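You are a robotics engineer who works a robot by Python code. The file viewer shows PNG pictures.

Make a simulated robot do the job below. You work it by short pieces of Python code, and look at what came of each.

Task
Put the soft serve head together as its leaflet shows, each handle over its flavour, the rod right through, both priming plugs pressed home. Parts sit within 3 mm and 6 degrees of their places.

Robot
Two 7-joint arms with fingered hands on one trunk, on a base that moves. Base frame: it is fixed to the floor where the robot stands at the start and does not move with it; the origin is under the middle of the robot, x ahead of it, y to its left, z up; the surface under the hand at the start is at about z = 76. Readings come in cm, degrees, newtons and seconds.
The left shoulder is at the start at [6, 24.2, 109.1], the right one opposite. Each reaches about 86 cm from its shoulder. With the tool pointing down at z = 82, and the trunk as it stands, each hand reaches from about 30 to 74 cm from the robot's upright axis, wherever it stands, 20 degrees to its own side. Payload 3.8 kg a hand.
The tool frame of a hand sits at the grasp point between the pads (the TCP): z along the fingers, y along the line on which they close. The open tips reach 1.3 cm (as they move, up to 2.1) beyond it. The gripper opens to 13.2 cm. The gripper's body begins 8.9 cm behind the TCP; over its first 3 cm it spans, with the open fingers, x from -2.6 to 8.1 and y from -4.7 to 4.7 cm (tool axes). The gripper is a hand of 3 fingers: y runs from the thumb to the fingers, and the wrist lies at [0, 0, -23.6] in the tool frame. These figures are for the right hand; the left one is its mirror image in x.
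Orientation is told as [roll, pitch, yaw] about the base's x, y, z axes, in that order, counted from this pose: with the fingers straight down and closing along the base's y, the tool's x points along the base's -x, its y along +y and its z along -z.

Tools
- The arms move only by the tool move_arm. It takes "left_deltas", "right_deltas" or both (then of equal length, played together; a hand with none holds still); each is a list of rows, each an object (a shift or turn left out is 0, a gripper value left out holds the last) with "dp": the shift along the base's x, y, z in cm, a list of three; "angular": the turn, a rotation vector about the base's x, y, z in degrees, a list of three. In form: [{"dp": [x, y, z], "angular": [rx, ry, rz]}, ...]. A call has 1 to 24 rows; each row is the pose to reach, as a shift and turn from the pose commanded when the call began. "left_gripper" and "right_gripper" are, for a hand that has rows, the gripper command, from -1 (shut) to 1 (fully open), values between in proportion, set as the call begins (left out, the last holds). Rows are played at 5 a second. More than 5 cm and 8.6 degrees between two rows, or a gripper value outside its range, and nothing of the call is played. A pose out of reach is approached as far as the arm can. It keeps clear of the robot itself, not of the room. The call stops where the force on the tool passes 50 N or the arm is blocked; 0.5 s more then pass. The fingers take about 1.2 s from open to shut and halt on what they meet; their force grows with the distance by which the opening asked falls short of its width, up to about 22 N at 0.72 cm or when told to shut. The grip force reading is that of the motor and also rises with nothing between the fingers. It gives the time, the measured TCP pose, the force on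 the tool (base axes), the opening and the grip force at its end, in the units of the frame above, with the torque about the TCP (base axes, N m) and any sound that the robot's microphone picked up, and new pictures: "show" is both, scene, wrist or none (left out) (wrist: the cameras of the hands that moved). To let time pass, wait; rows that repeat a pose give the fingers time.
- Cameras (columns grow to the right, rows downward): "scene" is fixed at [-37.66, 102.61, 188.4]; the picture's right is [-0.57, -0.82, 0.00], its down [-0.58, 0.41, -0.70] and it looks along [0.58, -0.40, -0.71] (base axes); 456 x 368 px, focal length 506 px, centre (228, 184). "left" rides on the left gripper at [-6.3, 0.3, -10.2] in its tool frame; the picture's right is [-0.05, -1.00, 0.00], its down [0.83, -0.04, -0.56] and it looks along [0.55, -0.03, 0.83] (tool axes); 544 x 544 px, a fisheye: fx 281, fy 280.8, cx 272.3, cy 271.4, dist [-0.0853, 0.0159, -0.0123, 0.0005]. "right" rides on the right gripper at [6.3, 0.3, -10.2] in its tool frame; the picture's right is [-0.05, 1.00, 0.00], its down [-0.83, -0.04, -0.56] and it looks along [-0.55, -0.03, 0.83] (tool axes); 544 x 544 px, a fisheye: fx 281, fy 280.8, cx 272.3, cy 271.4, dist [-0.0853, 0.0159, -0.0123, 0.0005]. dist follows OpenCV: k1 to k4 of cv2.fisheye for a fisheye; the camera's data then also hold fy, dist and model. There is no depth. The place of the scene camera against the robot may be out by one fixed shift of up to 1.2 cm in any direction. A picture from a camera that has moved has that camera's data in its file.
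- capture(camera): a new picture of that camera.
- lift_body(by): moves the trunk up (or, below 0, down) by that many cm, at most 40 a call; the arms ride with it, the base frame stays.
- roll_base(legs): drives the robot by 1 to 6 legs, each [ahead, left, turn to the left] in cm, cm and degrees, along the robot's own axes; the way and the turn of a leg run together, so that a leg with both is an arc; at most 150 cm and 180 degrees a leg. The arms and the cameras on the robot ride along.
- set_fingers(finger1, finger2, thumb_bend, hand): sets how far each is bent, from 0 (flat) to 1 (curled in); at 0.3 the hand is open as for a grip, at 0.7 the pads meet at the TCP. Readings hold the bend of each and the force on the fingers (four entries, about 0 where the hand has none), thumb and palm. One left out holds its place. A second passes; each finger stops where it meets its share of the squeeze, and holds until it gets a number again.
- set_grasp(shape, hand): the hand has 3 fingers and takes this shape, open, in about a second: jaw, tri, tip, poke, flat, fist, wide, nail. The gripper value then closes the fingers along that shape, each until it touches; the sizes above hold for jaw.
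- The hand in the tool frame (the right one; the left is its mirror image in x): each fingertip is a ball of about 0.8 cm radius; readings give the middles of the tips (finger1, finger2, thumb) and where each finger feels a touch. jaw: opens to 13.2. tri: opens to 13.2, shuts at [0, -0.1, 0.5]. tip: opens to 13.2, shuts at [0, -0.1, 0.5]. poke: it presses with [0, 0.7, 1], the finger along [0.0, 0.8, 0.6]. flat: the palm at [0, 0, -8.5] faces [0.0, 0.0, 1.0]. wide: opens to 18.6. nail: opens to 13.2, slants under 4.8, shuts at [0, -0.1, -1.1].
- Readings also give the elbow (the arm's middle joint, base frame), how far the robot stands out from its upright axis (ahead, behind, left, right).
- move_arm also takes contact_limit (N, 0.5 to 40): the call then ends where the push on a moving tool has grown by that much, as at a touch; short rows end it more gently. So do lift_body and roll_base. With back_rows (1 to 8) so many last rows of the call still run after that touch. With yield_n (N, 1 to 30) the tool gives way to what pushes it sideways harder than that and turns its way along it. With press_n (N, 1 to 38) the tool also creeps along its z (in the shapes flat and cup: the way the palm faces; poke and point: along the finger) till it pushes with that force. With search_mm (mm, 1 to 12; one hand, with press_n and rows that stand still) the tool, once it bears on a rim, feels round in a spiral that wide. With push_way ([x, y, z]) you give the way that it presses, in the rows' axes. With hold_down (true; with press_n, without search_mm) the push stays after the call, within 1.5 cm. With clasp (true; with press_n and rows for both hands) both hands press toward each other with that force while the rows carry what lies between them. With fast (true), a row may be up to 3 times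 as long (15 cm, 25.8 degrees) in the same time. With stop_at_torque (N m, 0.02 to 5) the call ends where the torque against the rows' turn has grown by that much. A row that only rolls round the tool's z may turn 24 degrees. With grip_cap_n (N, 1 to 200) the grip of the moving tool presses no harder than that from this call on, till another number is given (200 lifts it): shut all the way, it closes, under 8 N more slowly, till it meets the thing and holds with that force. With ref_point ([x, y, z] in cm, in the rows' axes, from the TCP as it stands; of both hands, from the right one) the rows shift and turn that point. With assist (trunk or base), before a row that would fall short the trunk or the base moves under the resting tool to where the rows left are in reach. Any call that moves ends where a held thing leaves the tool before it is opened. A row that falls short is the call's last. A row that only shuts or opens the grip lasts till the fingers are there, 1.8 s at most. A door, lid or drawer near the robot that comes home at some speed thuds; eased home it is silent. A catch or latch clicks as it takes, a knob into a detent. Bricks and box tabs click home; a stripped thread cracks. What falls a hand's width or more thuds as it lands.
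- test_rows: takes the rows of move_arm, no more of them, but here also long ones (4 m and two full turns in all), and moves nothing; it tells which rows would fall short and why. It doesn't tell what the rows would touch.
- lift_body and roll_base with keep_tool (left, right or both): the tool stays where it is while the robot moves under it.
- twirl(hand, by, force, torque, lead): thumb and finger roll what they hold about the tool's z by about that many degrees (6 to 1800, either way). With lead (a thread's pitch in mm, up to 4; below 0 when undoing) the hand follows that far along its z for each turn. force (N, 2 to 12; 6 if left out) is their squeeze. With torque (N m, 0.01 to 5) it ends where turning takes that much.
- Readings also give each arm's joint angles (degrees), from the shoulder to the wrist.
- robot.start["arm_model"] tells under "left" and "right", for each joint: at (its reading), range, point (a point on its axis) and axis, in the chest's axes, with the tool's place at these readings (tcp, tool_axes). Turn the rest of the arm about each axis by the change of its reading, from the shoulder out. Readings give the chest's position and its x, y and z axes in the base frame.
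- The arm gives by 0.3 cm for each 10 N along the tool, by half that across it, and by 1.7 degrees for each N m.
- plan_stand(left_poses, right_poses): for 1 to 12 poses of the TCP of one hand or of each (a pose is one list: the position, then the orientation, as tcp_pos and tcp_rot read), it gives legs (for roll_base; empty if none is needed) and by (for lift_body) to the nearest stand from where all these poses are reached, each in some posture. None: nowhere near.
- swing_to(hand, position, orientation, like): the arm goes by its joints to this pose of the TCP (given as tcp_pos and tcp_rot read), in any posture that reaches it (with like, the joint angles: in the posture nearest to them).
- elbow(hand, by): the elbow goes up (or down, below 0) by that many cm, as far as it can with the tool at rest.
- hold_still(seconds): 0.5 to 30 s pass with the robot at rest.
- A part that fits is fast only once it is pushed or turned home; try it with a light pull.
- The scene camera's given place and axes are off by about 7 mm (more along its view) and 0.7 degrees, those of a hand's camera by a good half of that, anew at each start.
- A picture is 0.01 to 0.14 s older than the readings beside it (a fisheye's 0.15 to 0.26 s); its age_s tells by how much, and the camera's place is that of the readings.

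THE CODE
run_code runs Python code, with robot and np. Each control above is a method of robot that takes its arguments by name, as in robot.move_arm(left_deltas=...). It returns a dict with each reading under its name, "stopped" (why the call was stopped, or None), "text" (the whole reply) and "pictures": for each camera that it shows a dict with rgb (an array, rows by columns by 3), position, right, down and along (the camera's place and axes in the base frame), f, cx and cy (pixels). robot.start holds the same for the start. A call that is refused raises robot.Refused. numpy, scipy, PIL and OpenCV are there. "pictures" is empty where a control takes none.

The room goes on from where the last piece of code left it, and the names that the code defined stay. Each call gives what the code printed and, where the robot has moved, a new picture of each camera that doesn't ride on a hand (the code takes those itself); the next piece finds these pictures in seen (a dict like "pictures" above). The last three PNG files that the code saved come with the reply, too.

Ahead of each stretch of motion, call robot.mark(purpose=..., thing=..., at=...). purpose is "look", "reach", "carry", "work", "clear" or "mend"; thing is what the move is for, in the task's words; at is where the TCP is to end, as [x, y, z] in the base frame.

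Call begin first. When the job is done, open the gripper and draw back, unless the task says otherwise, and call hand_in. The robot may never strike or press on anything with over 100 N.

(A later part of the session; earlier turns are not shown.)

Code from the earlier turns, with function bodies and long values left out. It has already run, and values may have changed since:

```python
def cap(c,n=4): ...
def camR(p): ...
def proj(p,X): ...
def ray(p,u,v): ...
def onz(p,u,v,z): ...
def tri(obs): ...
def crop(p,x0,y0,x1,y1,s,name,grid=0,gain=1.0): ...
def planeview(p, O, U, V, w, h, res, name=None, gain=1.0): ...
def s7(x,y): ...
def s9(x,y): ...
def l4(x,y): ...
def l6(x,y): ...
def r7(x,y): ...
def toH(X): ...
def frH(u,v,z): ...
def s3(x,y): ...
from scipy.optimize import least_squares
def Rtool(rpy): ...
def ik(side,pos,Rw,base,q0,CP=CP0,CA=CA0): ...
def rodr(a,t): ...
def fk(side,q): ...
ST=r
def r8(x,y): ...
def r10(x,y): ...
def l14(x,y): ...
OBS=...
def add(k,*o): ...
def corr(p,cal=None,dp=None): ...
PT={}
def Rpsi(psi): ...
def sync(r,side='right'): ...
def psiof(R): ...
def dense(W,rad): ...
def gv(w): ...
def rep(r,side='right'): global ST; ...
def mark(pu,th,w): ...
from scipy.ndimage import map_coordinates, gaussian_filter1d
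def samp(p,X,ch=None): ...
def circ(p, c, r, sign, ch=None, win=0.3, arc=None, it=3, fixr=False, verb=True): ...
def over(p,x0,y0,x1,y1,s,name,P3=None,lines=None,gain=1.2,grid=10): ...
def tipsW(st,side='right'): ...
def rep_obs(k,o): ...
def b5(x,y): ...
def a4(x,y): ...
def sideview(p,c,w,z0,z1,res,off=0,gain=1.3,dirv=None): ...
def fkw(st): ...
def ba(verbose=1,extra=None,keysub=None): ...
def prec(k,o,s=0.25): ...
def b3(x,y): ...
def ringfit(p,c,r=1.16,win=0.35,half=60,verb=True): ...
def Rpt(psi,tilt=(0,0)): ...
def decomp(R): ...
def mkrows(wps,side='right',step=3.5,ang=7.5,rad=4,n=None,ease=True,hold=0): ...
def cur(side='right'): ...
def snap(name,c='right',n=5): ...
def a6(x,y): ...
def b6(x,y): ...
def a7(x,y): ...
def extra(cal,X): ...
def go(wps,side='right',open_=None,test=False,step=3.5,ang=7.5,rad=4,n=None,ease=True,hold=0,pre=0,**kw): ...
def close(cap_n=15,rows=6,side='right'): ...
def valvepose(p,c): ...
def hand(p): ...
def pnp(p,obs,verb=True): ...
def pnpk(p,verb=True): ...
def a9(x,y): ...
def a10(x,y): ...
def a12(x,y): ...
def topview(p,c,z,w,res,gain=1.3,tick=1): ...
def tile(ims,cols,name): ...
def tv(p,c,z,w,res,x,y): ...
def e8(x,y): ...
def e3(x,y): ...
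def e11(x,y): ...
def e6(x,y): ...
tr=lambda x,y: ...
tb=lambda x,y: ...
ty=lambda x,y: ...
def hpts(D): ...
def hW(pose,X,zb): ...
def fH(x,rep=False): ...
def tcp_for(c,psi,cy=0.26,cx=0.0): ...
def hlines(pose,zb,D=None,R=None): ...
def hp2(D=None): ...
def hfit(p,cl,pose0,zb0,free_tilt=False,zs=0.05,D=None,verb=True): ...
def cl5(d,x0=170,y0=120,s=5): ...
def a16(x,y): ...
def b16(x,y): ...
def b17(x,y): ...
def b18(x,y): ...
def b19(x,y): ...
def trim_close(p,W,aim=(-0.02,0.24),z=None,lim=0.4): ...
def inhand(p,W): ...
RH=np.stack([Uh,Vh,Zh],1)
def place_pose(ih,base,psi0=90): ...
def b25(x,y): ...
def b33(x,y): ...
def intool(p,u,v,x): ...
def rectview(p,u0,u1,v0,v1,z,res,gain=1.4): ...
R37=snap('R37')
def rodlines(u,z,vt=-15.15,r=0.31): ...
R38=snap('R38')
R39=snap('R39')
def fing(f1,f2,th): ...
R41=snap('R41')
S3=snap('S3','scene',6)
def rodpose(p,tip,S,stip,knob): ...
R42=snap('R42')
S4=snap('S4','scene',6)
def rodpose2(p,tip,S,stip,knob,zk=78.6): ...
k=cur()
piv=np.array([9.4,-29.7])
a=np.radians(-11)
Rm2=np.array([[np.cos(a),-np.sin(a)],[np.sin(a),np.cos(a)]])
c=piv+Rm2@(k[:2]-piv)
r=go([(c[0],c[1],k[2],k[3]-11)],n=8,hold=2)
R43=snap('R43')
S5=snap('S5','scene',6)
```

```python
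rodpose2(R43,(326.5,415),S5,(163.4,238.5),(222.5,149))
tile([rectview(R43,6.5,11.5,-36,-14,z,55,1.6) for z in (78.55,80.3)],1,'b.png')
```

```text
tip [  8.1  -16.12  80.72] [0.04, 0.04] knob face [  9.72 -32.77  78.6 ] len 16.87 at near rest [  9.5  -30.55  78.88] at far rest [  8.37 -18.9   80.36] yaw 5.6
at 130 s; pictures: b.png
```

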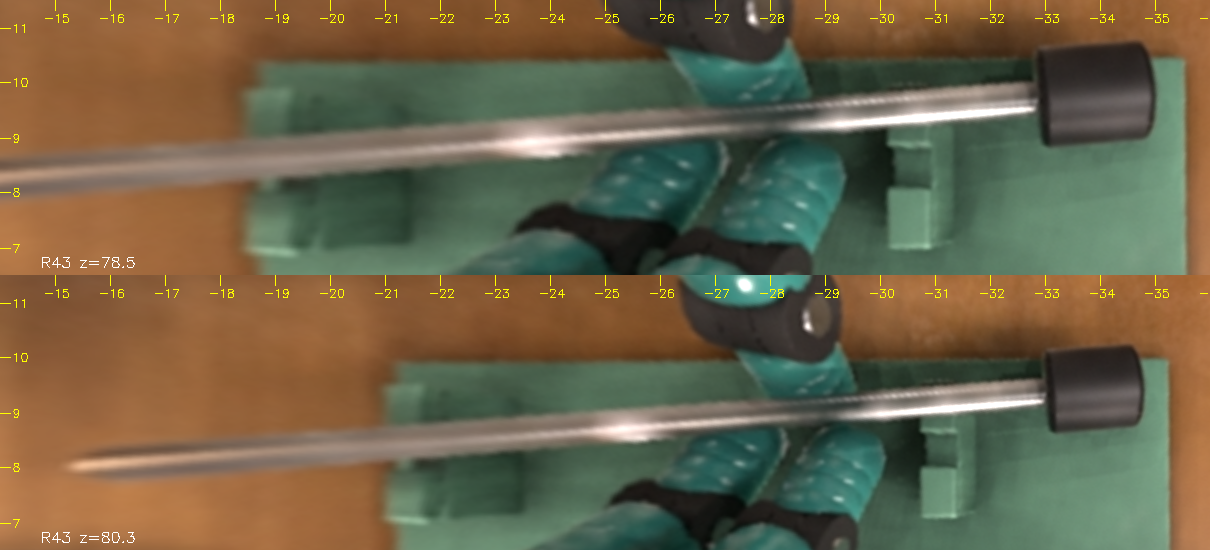

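```python
k=cur()
r=go([(k[0],k[1],k[2]-0.7,k[3])],n=7,hold=2,contact_limit=3)
R44=snap('R44'); S6=snap('S6','scene',6)
tile([over(R44,170,80,380,460,2.6,None,P3={},gain=1.4),crop(S6,140,170,230,270,8,None,10,1.3)],2,'a.png')
tile([rectview(R44,6.5,11.5,-36,-14,z,55,1.6) for z in (78.55,)],1,'b.png')
```

```text
t 131.5 stopped: None | uvz [  9.09 -27.33  77.95] rot [0.1, 0.3, 101.4] psi 79.1 | F [-0.33  0.24  0.4 ] T [-0.04  0.01 -0.03] | w 0.39 gf 0.1
   ff [0.1, 0.2, 0.0, 0.0, 0.0, 0.0] tips [[1.19, 0.39, 0.22], [-1.26, 0.46, 0.29], [0.02, -1.13, 0.35]] q [97.4, 51.2, -75.9, 70.9, 87.8, -80.3, -128.0]
    ["right joints allow a turn about the tool's z of: [300.0, -40.0]"]
   read-cmd [0.03 0.21 0.15]
at 132 s; pictures: scene, a.png, b.png
```

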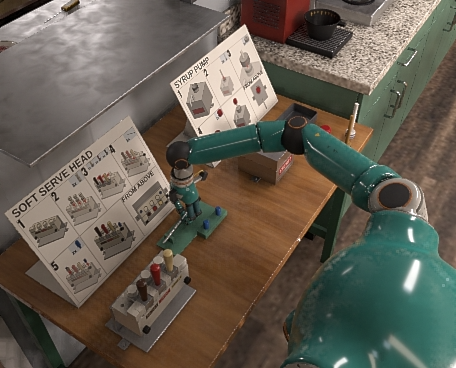

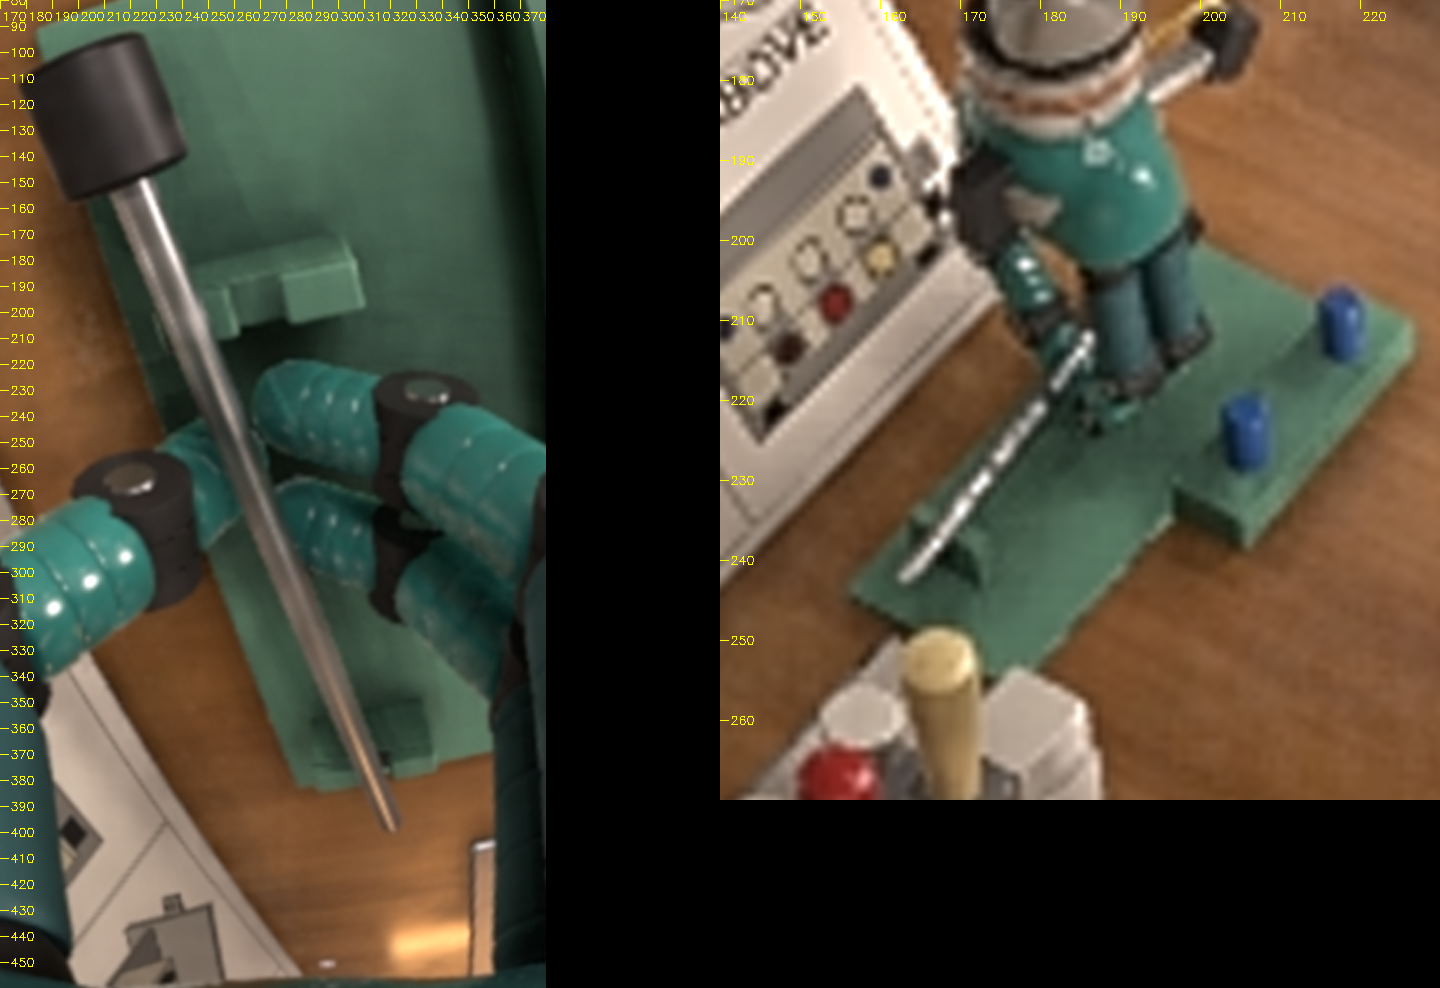

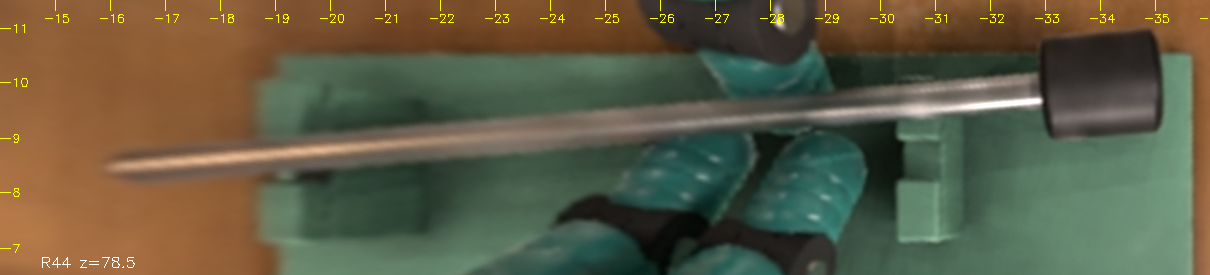

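```python
w=(9.38,-27.7,79.1,94.6)
mark('reach','rod',w)
r=go([w],open_=2.8,pre=2,n=6,hold=2)
R45=snap('R45')
tile([over(p,200,80,360,420,3.5,None,P3={},gain=1.6) for p in (R37,R45)],2,'a.png')
tile([rectview(p,6.5,11.5,-36,-14,78.55,55,1.6) for p in (R37,R38,R45)],1,'b.png')
for p in (R37,R38,R39,R45): print(p['name'],toH(hand(p)[0]))
```

```text
t 134.1 stopped: None | uvz [  9.39 -27.51  79.12] rot [0.1, 0.3, 116.9] psi 94.6 | F [ 0.54  0.53 -0.8 ] T [-0.03 -0.03 -0.01] | w 2.8 gf 0.0
   ff [0.0, 0.1, 0.0, 0.1, 0.0, 0.1] tips [[1.19, 2.18, 0.57], [-1.24, 2.15, 0.46], [0.0, -2.24, 0.42]] q [98.7, 51.5, -76.5, 70.5, 88.8, -80.9, -143.9]
    ["right joints allow a turn about the tool's z of: [310.0, -20.0]"]
   read-cmd [0.01 0.19 0.02]
R37 [  8.71 -27.7   79.11]
R38 [  8.71 -27.7   79.07]
R39 [  8.63 -27.54  78.69]
R45 [  9.41 -27.49  79.29]
at 134 s; pictures: scene, a.png, b.png
```

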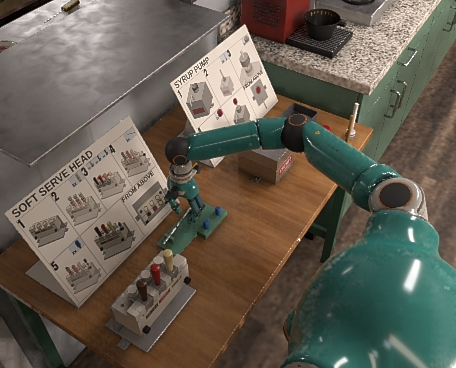

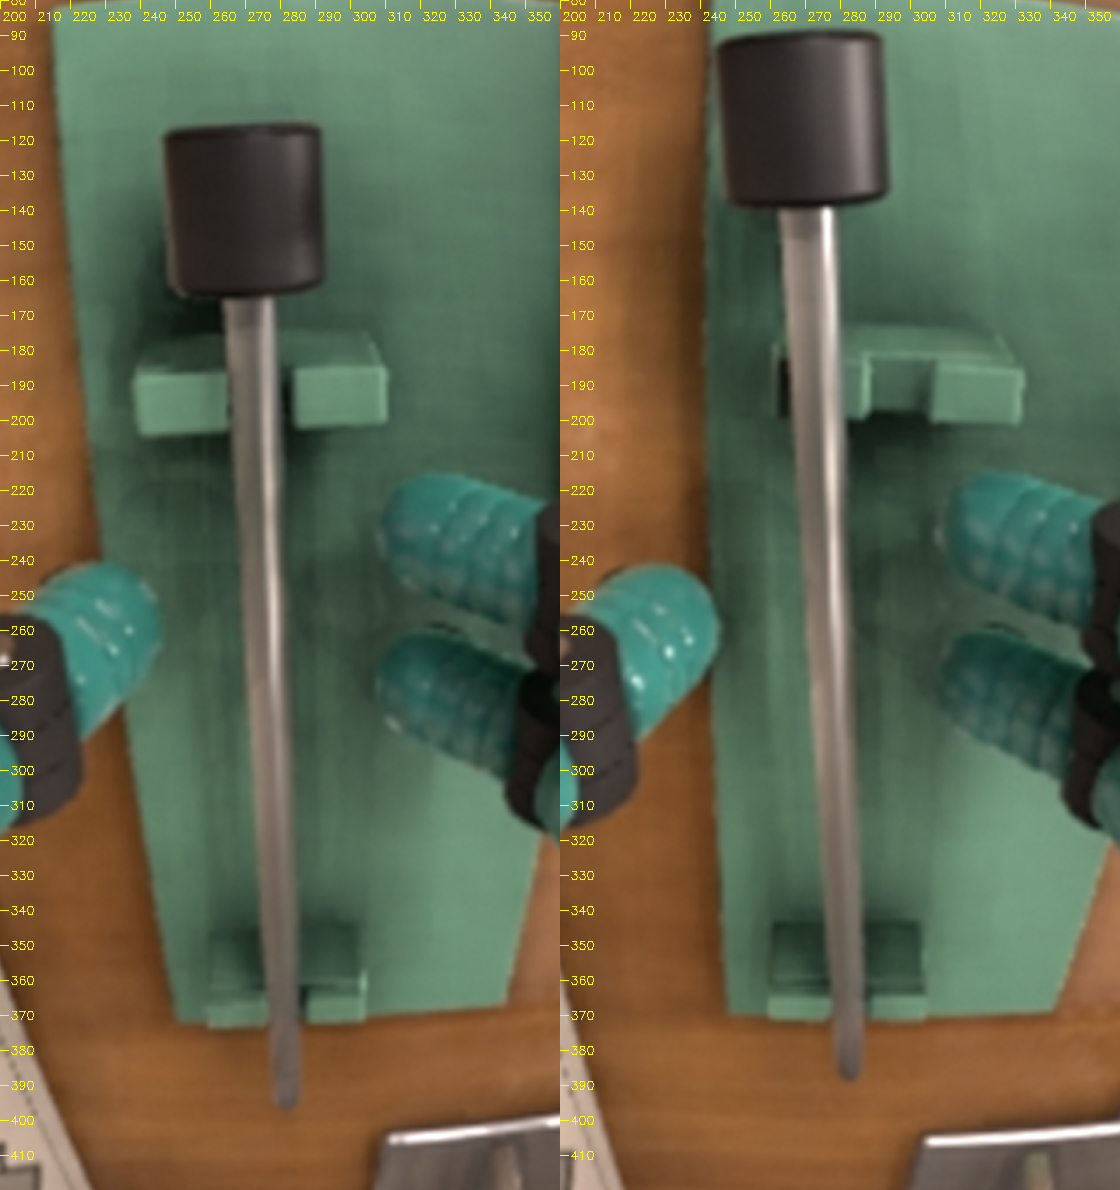

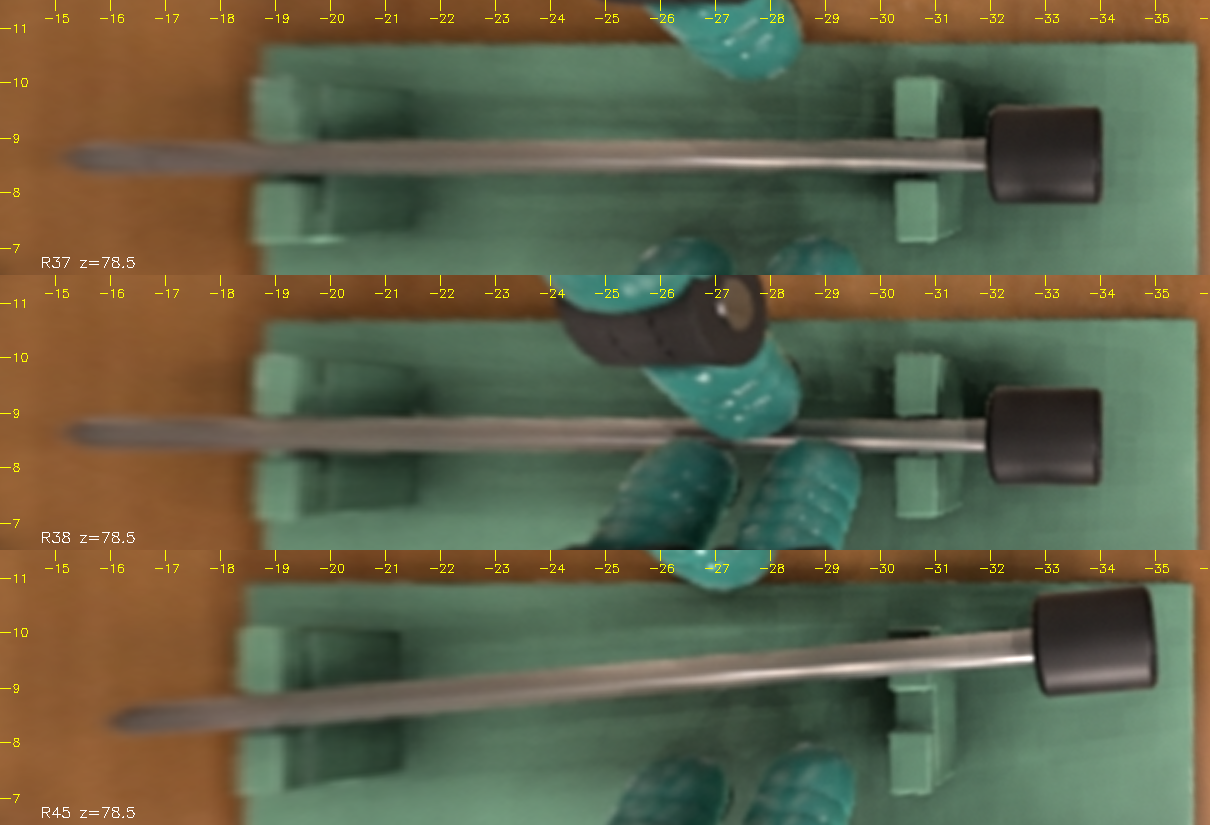

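```python
def toolray(p,u,v):
    h,R=hand(p); q=corr(p); return R.T@(q['position']-h),R.T@ray(q,u,v)
def toolsamp(p,X,ch=None):
    h,R=hand(p); return samp(corr(p),h+np.asarray(X)@R.T,ch)
def edge1(s,g,sign):
    d=sign*np.gradient(gaussian_filter1d(g,2,mode='nearest')); j=d[1:-1].argmax()+1; a,b,c=d[j-1:j+2]
    return s[j]+(a-c)/(2*(a-2*b+c))*(s[1]-s[0])
def knobmeas(p,x0,z=0.8,ch=(0,1,0),y0=0):
    # knob silhouette on the tool plane z
    out=[]
    for x in x0+np.linspace(-0.6,0.6,7):
        ys=y0+np.linspace(-1.4,-0.4,101); l=edge1(ys,toolsamp(p,np.c_[np.full(101,x),ys,np.full(101,z)],ch),-1)
        ys=y0+np.linspace(0.4,1.4,101); r_=edge1(ys,toolsamp(p,np.c_[np.full(101,x),ys,np.full(101,z)],ch),1)
        out.append((l,r_))
    out=np.array(out); yc=out.mean(); 
    xs=x0+np.linspace(0.5,1.6,111); e1=edge1(xs,toolsamp(p,np.c_[xs,np.full(111,yc),np.full(111,z)],ch),1)
    xs=x0+np.linspace(-1.6,-0.5,111); e0=edge1(xs,toolsamp(p,np.c_[xs,np.full(111,yc+0.5),np.full(111,z)],ch),-1)
    print(p['name'],'knob w %.3f yc %.3f x %.3f..%.3f'%(np.median(out[:,1]-out[:,0]),yc,e0,e1)); return out
knobmeas(R37,5.3); knobmeas(R38,5.3); knobmeas(R45,6.3)
tile([crop(p,265,365,300,405,14,None,5,1.8) for p in (R37,R38,R45)],3,'a.png')
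```

```text
R37 knob w 1.745 yc 0.059 x 4.203..6.331
R38 knob w 1.751 yc 0.165 x 4.192..6.325
R45 knob w 1.861 yc 0.079 x 5.302..7.530
at 134 s; pictures: a.png
```

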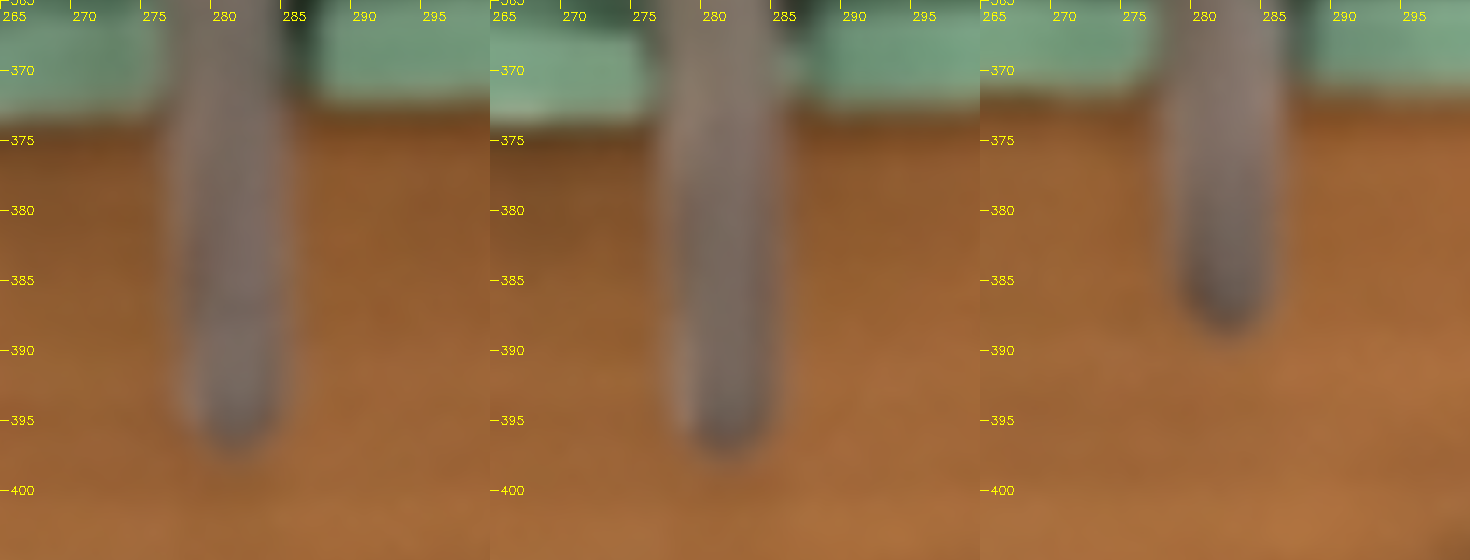

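```python
def onplane(p,u,v,z):
    o,d=toolray(p,u,v); return o+d*(z-o[2])/d[2]
o,_=toolray(R38,272,272); print('cam in tool',o)
ZREF=0.8
t38=onplane(R38,281.8,397.3,ZREF); k38=np.array([(4.192+6.325)/2,0.165,ZREF]); LK=np.linalg.norm(t38-k38); print(t38,k38,LK)
def rodinhand(p,x0,tip,y0=0):
    import io,contextlib
    out=knobmeas(p,x0,y0=y0); w=np.median(out[:,1]-out[:,0]); yc=out.mean()
    xs=x0+np.linspace(0.5,1.6,111); e1=edge1(xs,toolsamp(p,np.c_[xs,np.full(111,yc),np.full(111,0.8)],(0,1,0)),1)
    xs=x0+np.linspace(-1.6,-0.5,111); e0=edge1(xs,toolsamp(p,np.c_[xs,np.full(111,yc+0.5),np.full(111,0.8)],(0,1,0)),-1)
    o,d=toolray(p,*tip); K=o+(np.array([(e0+e1)/2,yc,0.8])-o)*1.751/w
    ts=np.linspace(15,28,2600); t=ts[np.abs(np.linalg.norm(o+ts[:,None]*d-K,axis=1)-LK).argmin()]; T=o+t*d
    at0=K+(T-K)*(0-K[0])/(T[0]-K[0]); print('knob',K,'tip',T,'at x=0',at0,'pitch(down) %.2f yaw %.2f'%(np.degrees(np.arctan2(T[2]-K[2],K[0]-T[0])),np.degrees(np.arctan2(T[1]-K[1],K[0]-T[0]))))
    return K,T
K,T=rodinhand(R45,6.3,(282.7,388.8))
```

```text
cam in tool [  6.55   0.16 -10.55]
[-13.1    0.02   0.8 ] [5.26 0.17 0.8 ] 18.361905560162413
R45 knob w 1.861 yc 0.079 x 5.302..7.530
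knob [6.42 0.08 0.13] tip [-11.92   0.11   0.91] at x=0 [0.   0.09 0.4 ] pitch(down) 2.44 yaw 0.09
at 134 s; pictures: none, as the robot has not moved
```

```python
k=cur()
r=go([(k[0]-0.0,k[1],k[2]+0.33,k[3],-2.5,-0.2)],n=3,ease=False,hold=2)
R46=snap('R46')
def tipfind(p,u0,v0,ch=(1,0,-1.2)):
    # end of the grey shaft against the background, along the picture's columns
    im=p['rgb']@np.array(ch,np.float32)
    us=u0+np.linspace(-8,8,65); g=map_coordinates(im,[np.full(65,v0-6.),us],order=3); uc=(edge1(us[:32],g[:32],-1)+edge1(us[32:],g[32:],1))/2
    vs=v0+np.linspace(-6,6,97); g=np.mean([map_coordinates(im,[vs,np.full(97,uc+0.2+d)],order=3) for d in (-.7,0,.7)],0); return uc+0.2,edge1(vs,g,1)
print(tipfind(R38,281.8,397),tipfind(R45,282.7,389)); t=tipfind(R46,282.7,391); print(t)
K,T=rodinhand(R46,6.3,t)
over(R46,200,80,360,420,3.2,'a.png',P3={},gain=1.6);
```

```text
t 135.2 stopped: None | uvz [  9.31 -27.63  79.46] rot [0.1, 2.4, 116.9] psi 94.6 | F [-0.5   0.64 -0.1 ] T [-0.01 -0.02  0.  ] | w 2.8 gf 0.0
   ff [0.0, 0.0, 0.1, 0.0, 0.0, 0.1] tips [[1.19, 2.18, 0.57], [-1.24, 2.15, 0.46], [0.0, -2.24, 0.42]] q [99.6, 51.1, -77.3, 71.0, 87.6, -82.1, -142.6]
    ["right joints allow a turn about the tool's z of: [310.0, -30.0]"]
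   read-cmd [-0.07  0.07  0.03]
(np.float64(282.11829965375364), np.float64(397.3588709682226)) (np.float64(282.5819556849077), np.float64(388.6999645382166))
(np.float64(282.07618424631653), np.float64(389.92441702634096))
R46 knob w 1.748 yc 0.009 x 5.299..7.401
knob [6.35 0.01 0.82] tip [-12.01   0.06   0.86] at x=0 [0.   0.03 0.83] pitch(down) 0.13 yaw 0.17
at 135 s; pictures: scene, a.png
```

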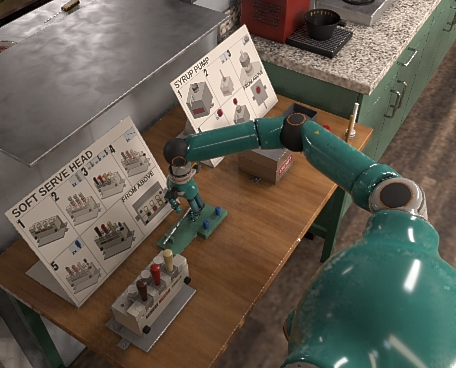

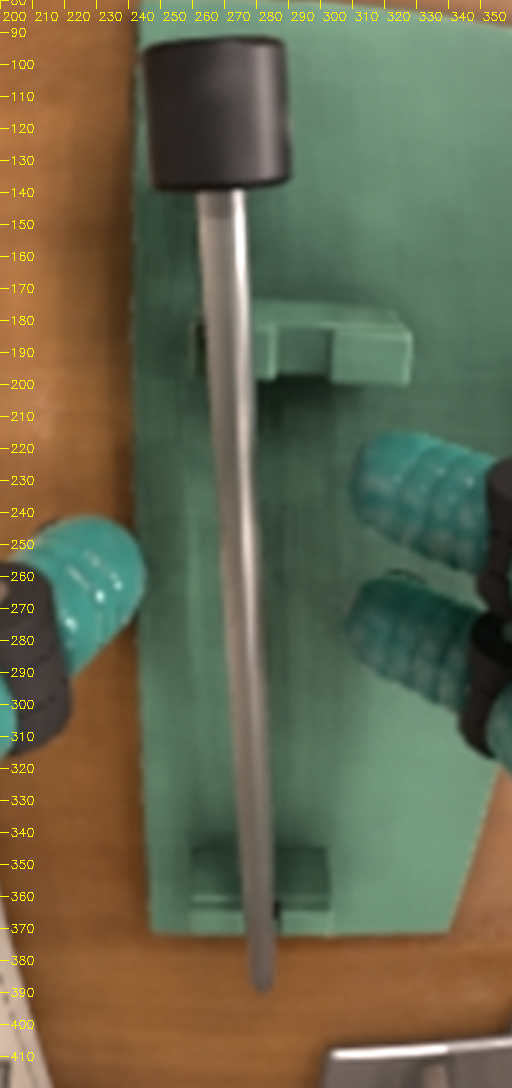

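```python
k=cur()
r=go([(k[0]+0.07,k[1],k[2]-0.13)+tuple(k[3:])],open_=0,n=1,ease=False,hold=8,grip_cap_n=10)
R47=snap('R47')
over(R47,200,80,360,420,3.2,'a.png',P3={},gain=1.6)
t=tipfind(R47,282.2,391); print(t)
K,T=rodinhand(R47,6.3,t)
```

```text
t 137.1 stopped: None | uvz [  9.35 -27.48  79.37] rot [0.0, 2.4, 116.7] psi 94.4 | F [ 0.54 -0.    1.  ] T [0.01 0.02 0.  ] | w 0.14 gf 10.2
   ff [4.9, 3.4, 0.1, 0.1, 8.4, 0.0] tips [[1.21, 0.73, 0.64], [-1.17, 0.77, 0.48], [-0.01, -0.94, 0.43]] q [99.5, 50.9, -77.3, 70.6, 87.6, -82.0, -142.7]
    ["right joints allow a turn about the tool's z of: [310.0, -30.0]"]
   read-cmd [-0.1   0.22  0.07]
   touch [[1.14, 0.09, 0.64], [-1.24, 0.18, 0.68], [0.02, -0.41, 0.56]]
(np.float64(284.30057780779896), np.float64(391.6566903106868))
R47 knob w 1.761 yc -0.226 x 5.270..7.397
knob [ 6.33 -0.22  0.74] tip [-12.02   0.23   0.7 ] at x=0 [ 0.   -0.07  0.72] pitch(down) -0.13 yaw 1.41
at 137 s; pictures: scene, a.png
```

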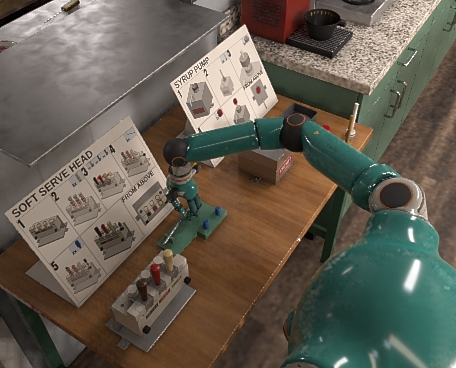

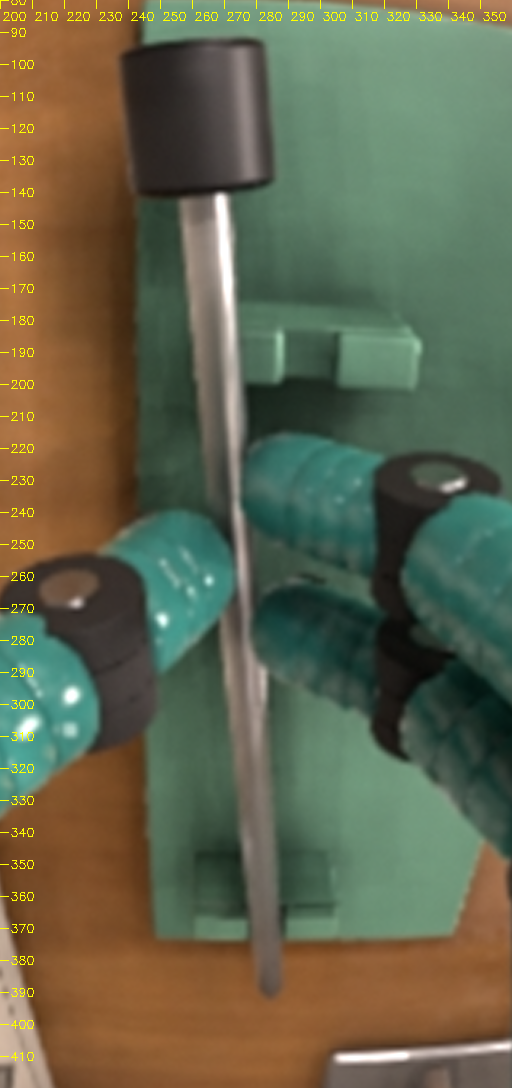

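```python
k=cur()
mark('carry','rod',(-3.75,-21.5,89.5))
r=go([(k[0],k[1],k[2]+2.5)+tuple(k[3:])],n=5,hold=2)
R48=snap('R48')
over(R48,200,80,360,420,3.2,'a.png',P3={},gain=1.6)
t=tipfind(R48,284.3,391); print(t)
K,T=rodinhand(R48,6.3,t,y0=-0.2)
```

```text
t 138.6 stopped: None | uvz [  9.38 -27.59  81.84] rot [0.1, 2.4, 116.9] psi 94.6 | F [-0.34 -0.29 -0.3 ] T [ 0.02  0.04 -0.01] | w 0.13 gf 9.7
   ff [4.3, 3.9, 0.0, 0.1, 8.1, 0.0] tips [[1.21, 0.73, 0.64], [-1.17, 0.77, 0.48], [-0.01, -0.94, 0.43]] q [101.3, 51.9, -76.2, 71.5, 88.4, -84.5, -142.6]
    ["right joints allow a turn about the tool's z of: [310.0, -30.0]"]
   read-cmd [-0.07  0.11  0.04]
   touch [[1.09, 0.12, 0.72], [-1.22, 0.2, 0.56], [-0.08, -0.42, 0.54]]
(np.float64(285.431538913399), np.float64(395.4220357462764))
R48 knob w 1.741 yc -0.291 x 5.304..7.387
knob [ 6.34 -0.29  0.87] tip [-12.     0.3    0.32] at x=0 [ 0.   -0.09  0.68] pitch(down) -1.69 yaw 1.87
at 139 s; pictures: scene, a.png
```

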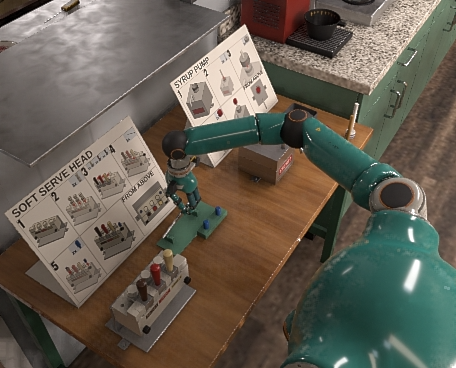

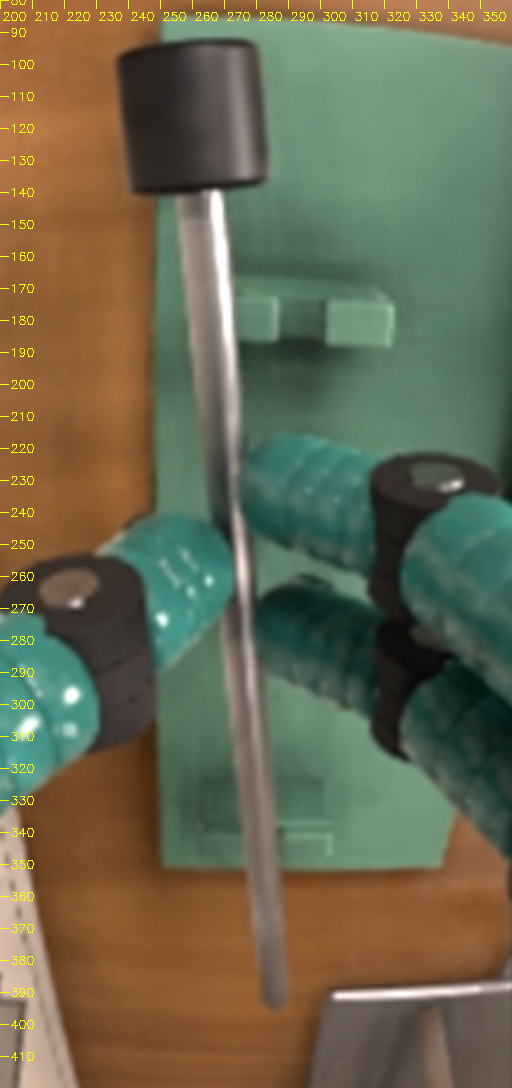

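```python
def rod_pose(K,T,tipv,uz=(-3.74,88.84),off=(0.1,0.22,0.1),dpitch=0,dyaw=0):
    a=(T-K)/np.linalg.norm(T-K); tip=T-0.4*a
    tgt=np.array([-np.sin(np.radians(dyaw)),1,np.tan(np.radians(dpitch))]); tgt/=np.linalg.norm(tgt)
    s=least_squares(lambda x:RH.T@(Rpt(x[0],(x[1],0))@a)-tgt,[90,0]); R=RH.T@Rpt(s.x[0],(s.x[1],0))
    pos=np.array([uz[0],tipv,uz[1]])-R@tip-np.array(off); return (pos[0],pos[1],pos[2],s.x[0],s.x[1],0.0)
w=rod_pose(K,T,-10.0); print(np.array(w))
k=cur()
wps=[(k[0]-1,k[1],86)+tuple(k[3:]),(w[0],w[1]-3.5,w[2])+w[3:],w]
go(wps,test=True,rad=[3,2.5])
r=go(wps,rad=[3,2.5],step=1.8,hold=3)
R49=snap('R49'); S7=snap('S7','scene',8)
over(R49,0,0,544,544,2,'a.png',P3={},grid=50,gain=1.4)
over(R49,235,350,335,460,10,'b.png',gain=1.6)
```

```text
[ -3.93 -21.81  89.42  88.13  -1.69   0.  ]
8 every row is in reach
right fingertips at the last pose, as now bent (base frame): [[32.9, 56.9, 88.9], [31.9, 59.1, 88.9], [34.0, 58.6, 89.0]]
t 141.9 stopped: None | uvz [ -4.09 -21.6   89.33] rot [0.1, 2.0, 110.6] psi 88.3 | F [-0.4  0.6  0.1] T [-0.01 -0.01 -0.01] | w 0.03 gf 10.0
   ff [0.0, 0.0, 0.1, 0.0, 0.0, 0.0] tips [[1.18, 0.2, 0.43], [-1.17, 0.27, 0.31], [0.01, -0.53, 0.3]] q [107.4, 61.8, -73.4, 108.1, 94.7, -90.3, -107.9]
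    ["right joints allow a turn about the tool's z of: [280.0, -60.0]", 'heard: thud']
   read-cmd [-0.17  0.21 -0.09]
at 142 s; pictures: scene, a.png, b.png
```

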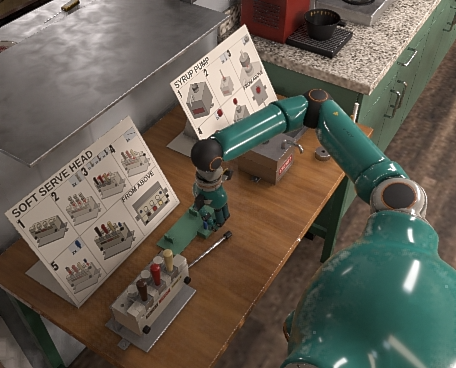

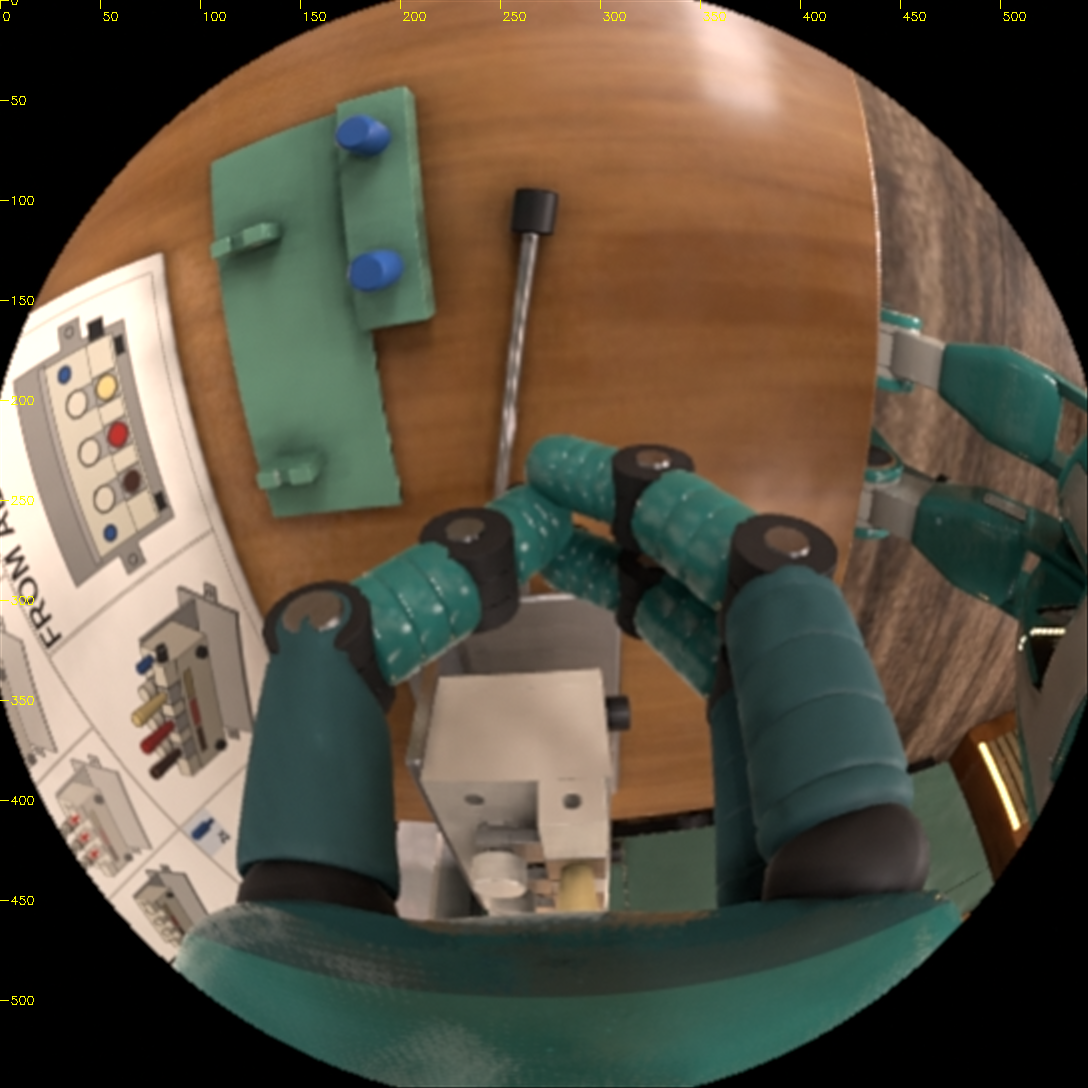

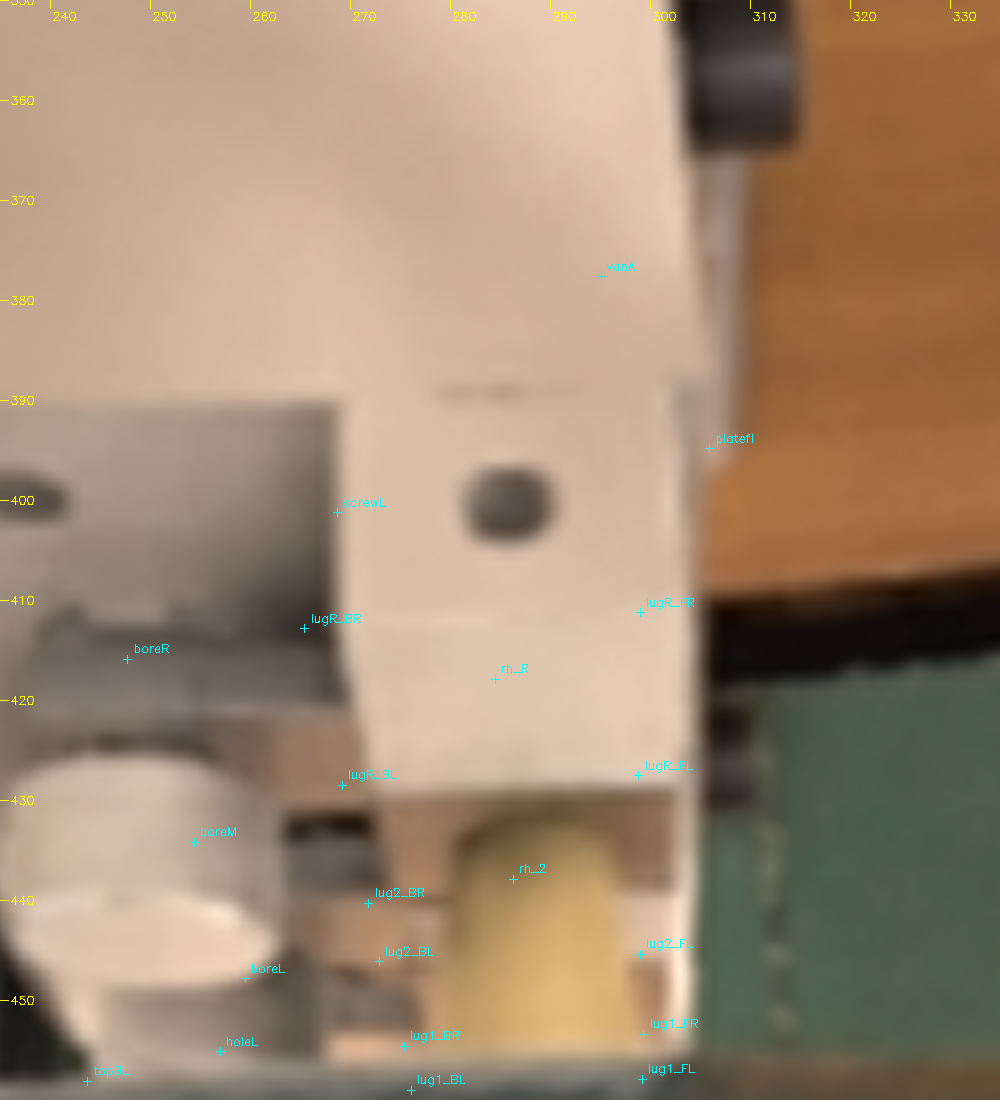

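```python
mark('mend','rod',(-3,-22,77))
r=robot.set_grasp(shape='nail',hand='right'); rep(r); print(r['right_bend'])
R50=snap('R50'); S8=snap('S8','scene',8)
over(R50,0,0,544,544,2,'a.png',P3={},grid=50,gain=1.4)
tile([rectview(R50,-8,3,-33,-8,76.7,48,1.5)],1,'b.png')
```

```text
t 142.8 stopped: None | uvz [ -4.09 -21.62  89.32] rot [0.1, 2.0, 110.6] psi 88.3 | F [ 0.82  0.42 -0.5 ] T [ 0.01 -0.    0.02] | w 13.14 gf 0.1
   ff [0.0, 0.0, 0.0, 0.0, 0.1, 0.1] tips [[1.2, 7.03, 0.65], [-1.16, 6.86, 0.67], [0.01, -7.02, 0.6]] q [107.4, 61.9, -73.4, 108.1, 94.7, -90.3, -107.9]
[0.32, 0.33, 0.32]
at 143 s; pictures: scene, a.png, b.png
```

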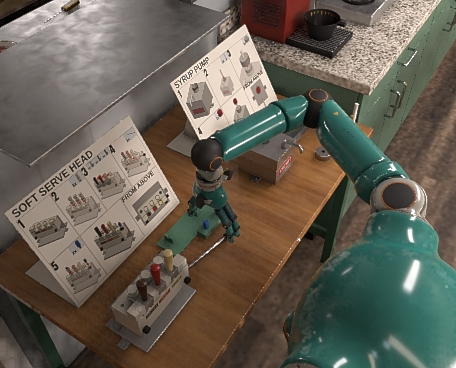

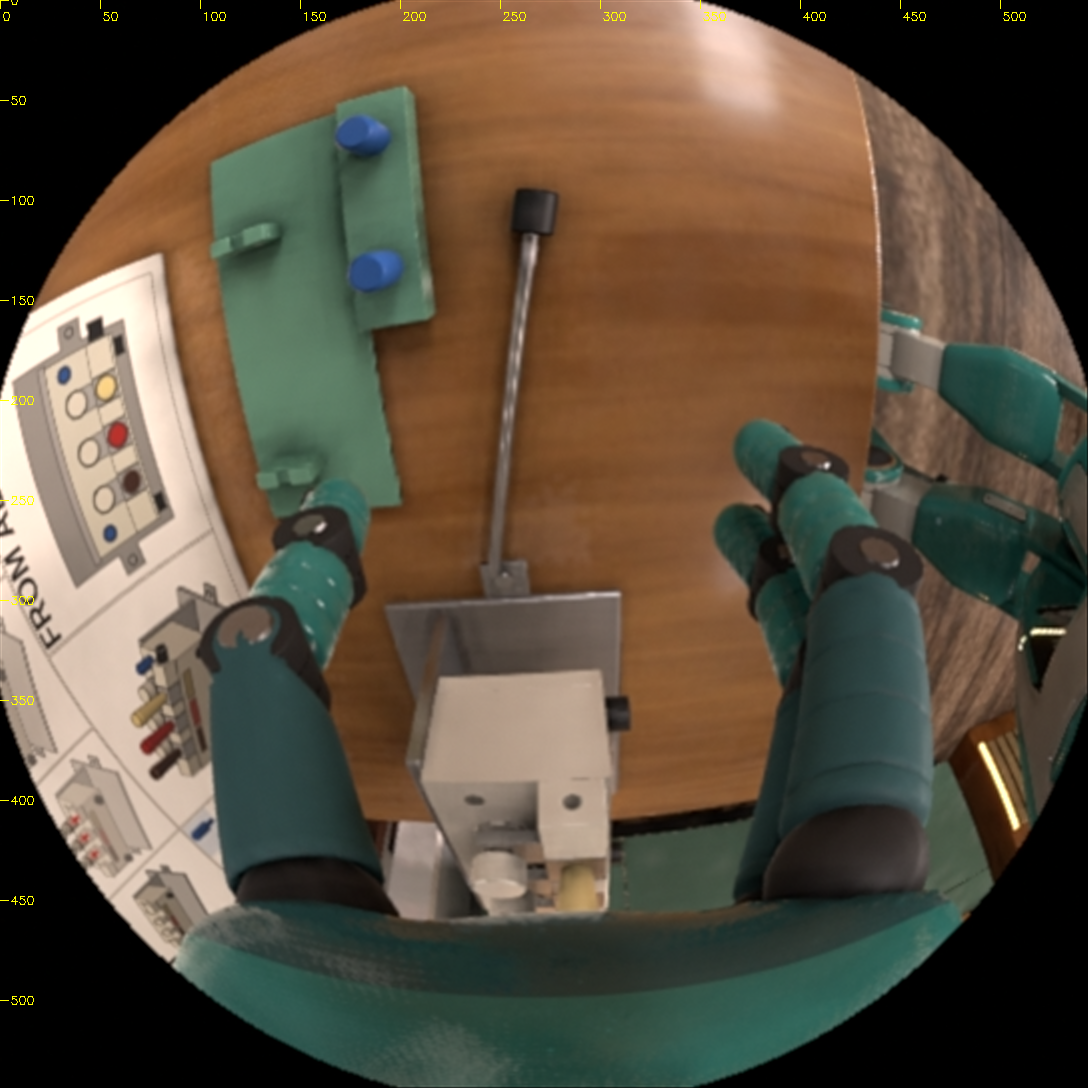

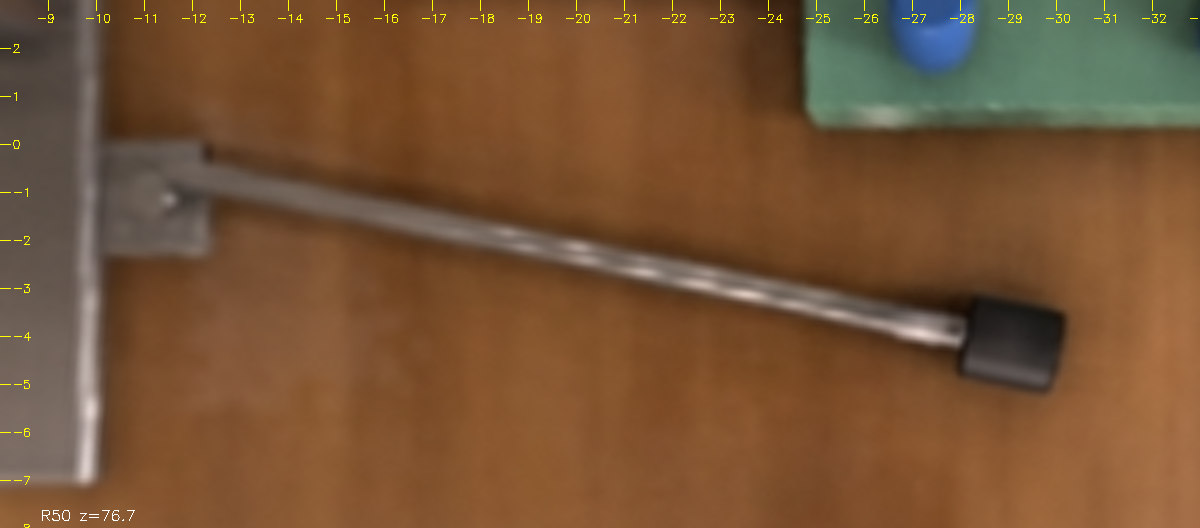

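```python
def b49(x,y): return (R50,235+x/10,350+y/10)
add('lugR_BL',b49(375,798)); add('lugR_FL',b49(682,787)); add('rh_out',b49(509,505))
add('platefr',(R50,310.3,296.3)); add('tabFR',(R50,263.8,280.5)); add('topBR',(R50,213.5,391))
prec('holeR',circ(R50,toH(PT['holeR']),0.42,-1,win=0.5),0.4)
for k_ in ('plug1','plug2'): prec(k_,circ(R50,toH(PT[k_]),0.55,1,ch=(0,0,1),win=0.5,arc=(-100,100)),2.0)
for k_ in ('plug1','plug2'): OBS[k_]=[o for o in OBS[k_] if o[0]['name']!='R50']
add('trayFL',(R50,200,251.5)); add('trayc3',(R50,204,43.5))
pnpk(R50)
tile([rectview(R50,-8,3,-33,-8,76.85,48,1.5)],1,'b.png')
kn=toH(onz(corr(R50),267.3,105.5,76.85)); mid=toH(onz(corr(R50),248,270,76.8)); print(kn,mid)
a=(mid-kn)/np.linalg.norm(mid-kn); hd=np.degrees(np.arctan2(a[1],a[0])); g=kn+a*6.7; print(hd,g)
w=(g[0]-0.08,g[1]-0.15,80.5,hd)
mark('mend','rod',(w[0],w[1],76.2))
r=go([w],open_=1.7,step=2,hold=2)
R51=snap('R51')
over(R51,170,170,380,340,6,'a.png',P3=tipsW(ST),gain=1.5)
```

```text
R50 circle [ 0.14 -7.6  87.74] r 0.415 px [236.92 400.05] mad 0.008
R50 circle [  2.2  -27.42  80.35] r 0.582 px [180.44 137.37] mad 0.019
R50 circle [  1.93 -33.6   80.31] r 0.754 px [177.45  64.17] mad 0.013
R50 pnp [-0.24 -0.01  0.1   0.01 -0.12  0.01] res [0.6 0.9 0.7 3.6 0.9 0.5 1.  1.9] hand [ -3.81 -21.61  89.33] (np.float64(88.10367493053448), array([-1.97,  0.06])) hand-cmd [ 0.11  0.2  -0.09]
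[ -3.91 -29.05  76.85] [ -0.69 -13.7   76.8 ]
78.1775154452524 [ -2.53 -22.49  76.83]
t 145.1 stopped: None | uvz [ -2.6  -22.49  80.38] rot [0.3, 0.2, 100.8] psi 78.5 | F [ 0.12 -1.02 -0.2 ] T [ 0.04  0.02 -0.01] | w 2.09 gf 4.1
   ff [0.0, 0.0, 0.0, 0.0, 0.1, 0.1] tips [[1.23, 1.72, -1.05], [-1.2, 1.74, -1.07], [0.05, -2.02, -1.16]] q [97.9, 59.5, -77.2, 103.9, 86.3, -80.8, -102.0]
    ["right joints allow a turn about the tool's z of: [270.0, -70.0]"]
   read-cmd [ 0.02  0.16 -0.12]
at 145 s; pictures: scene, b.png, a.png
```

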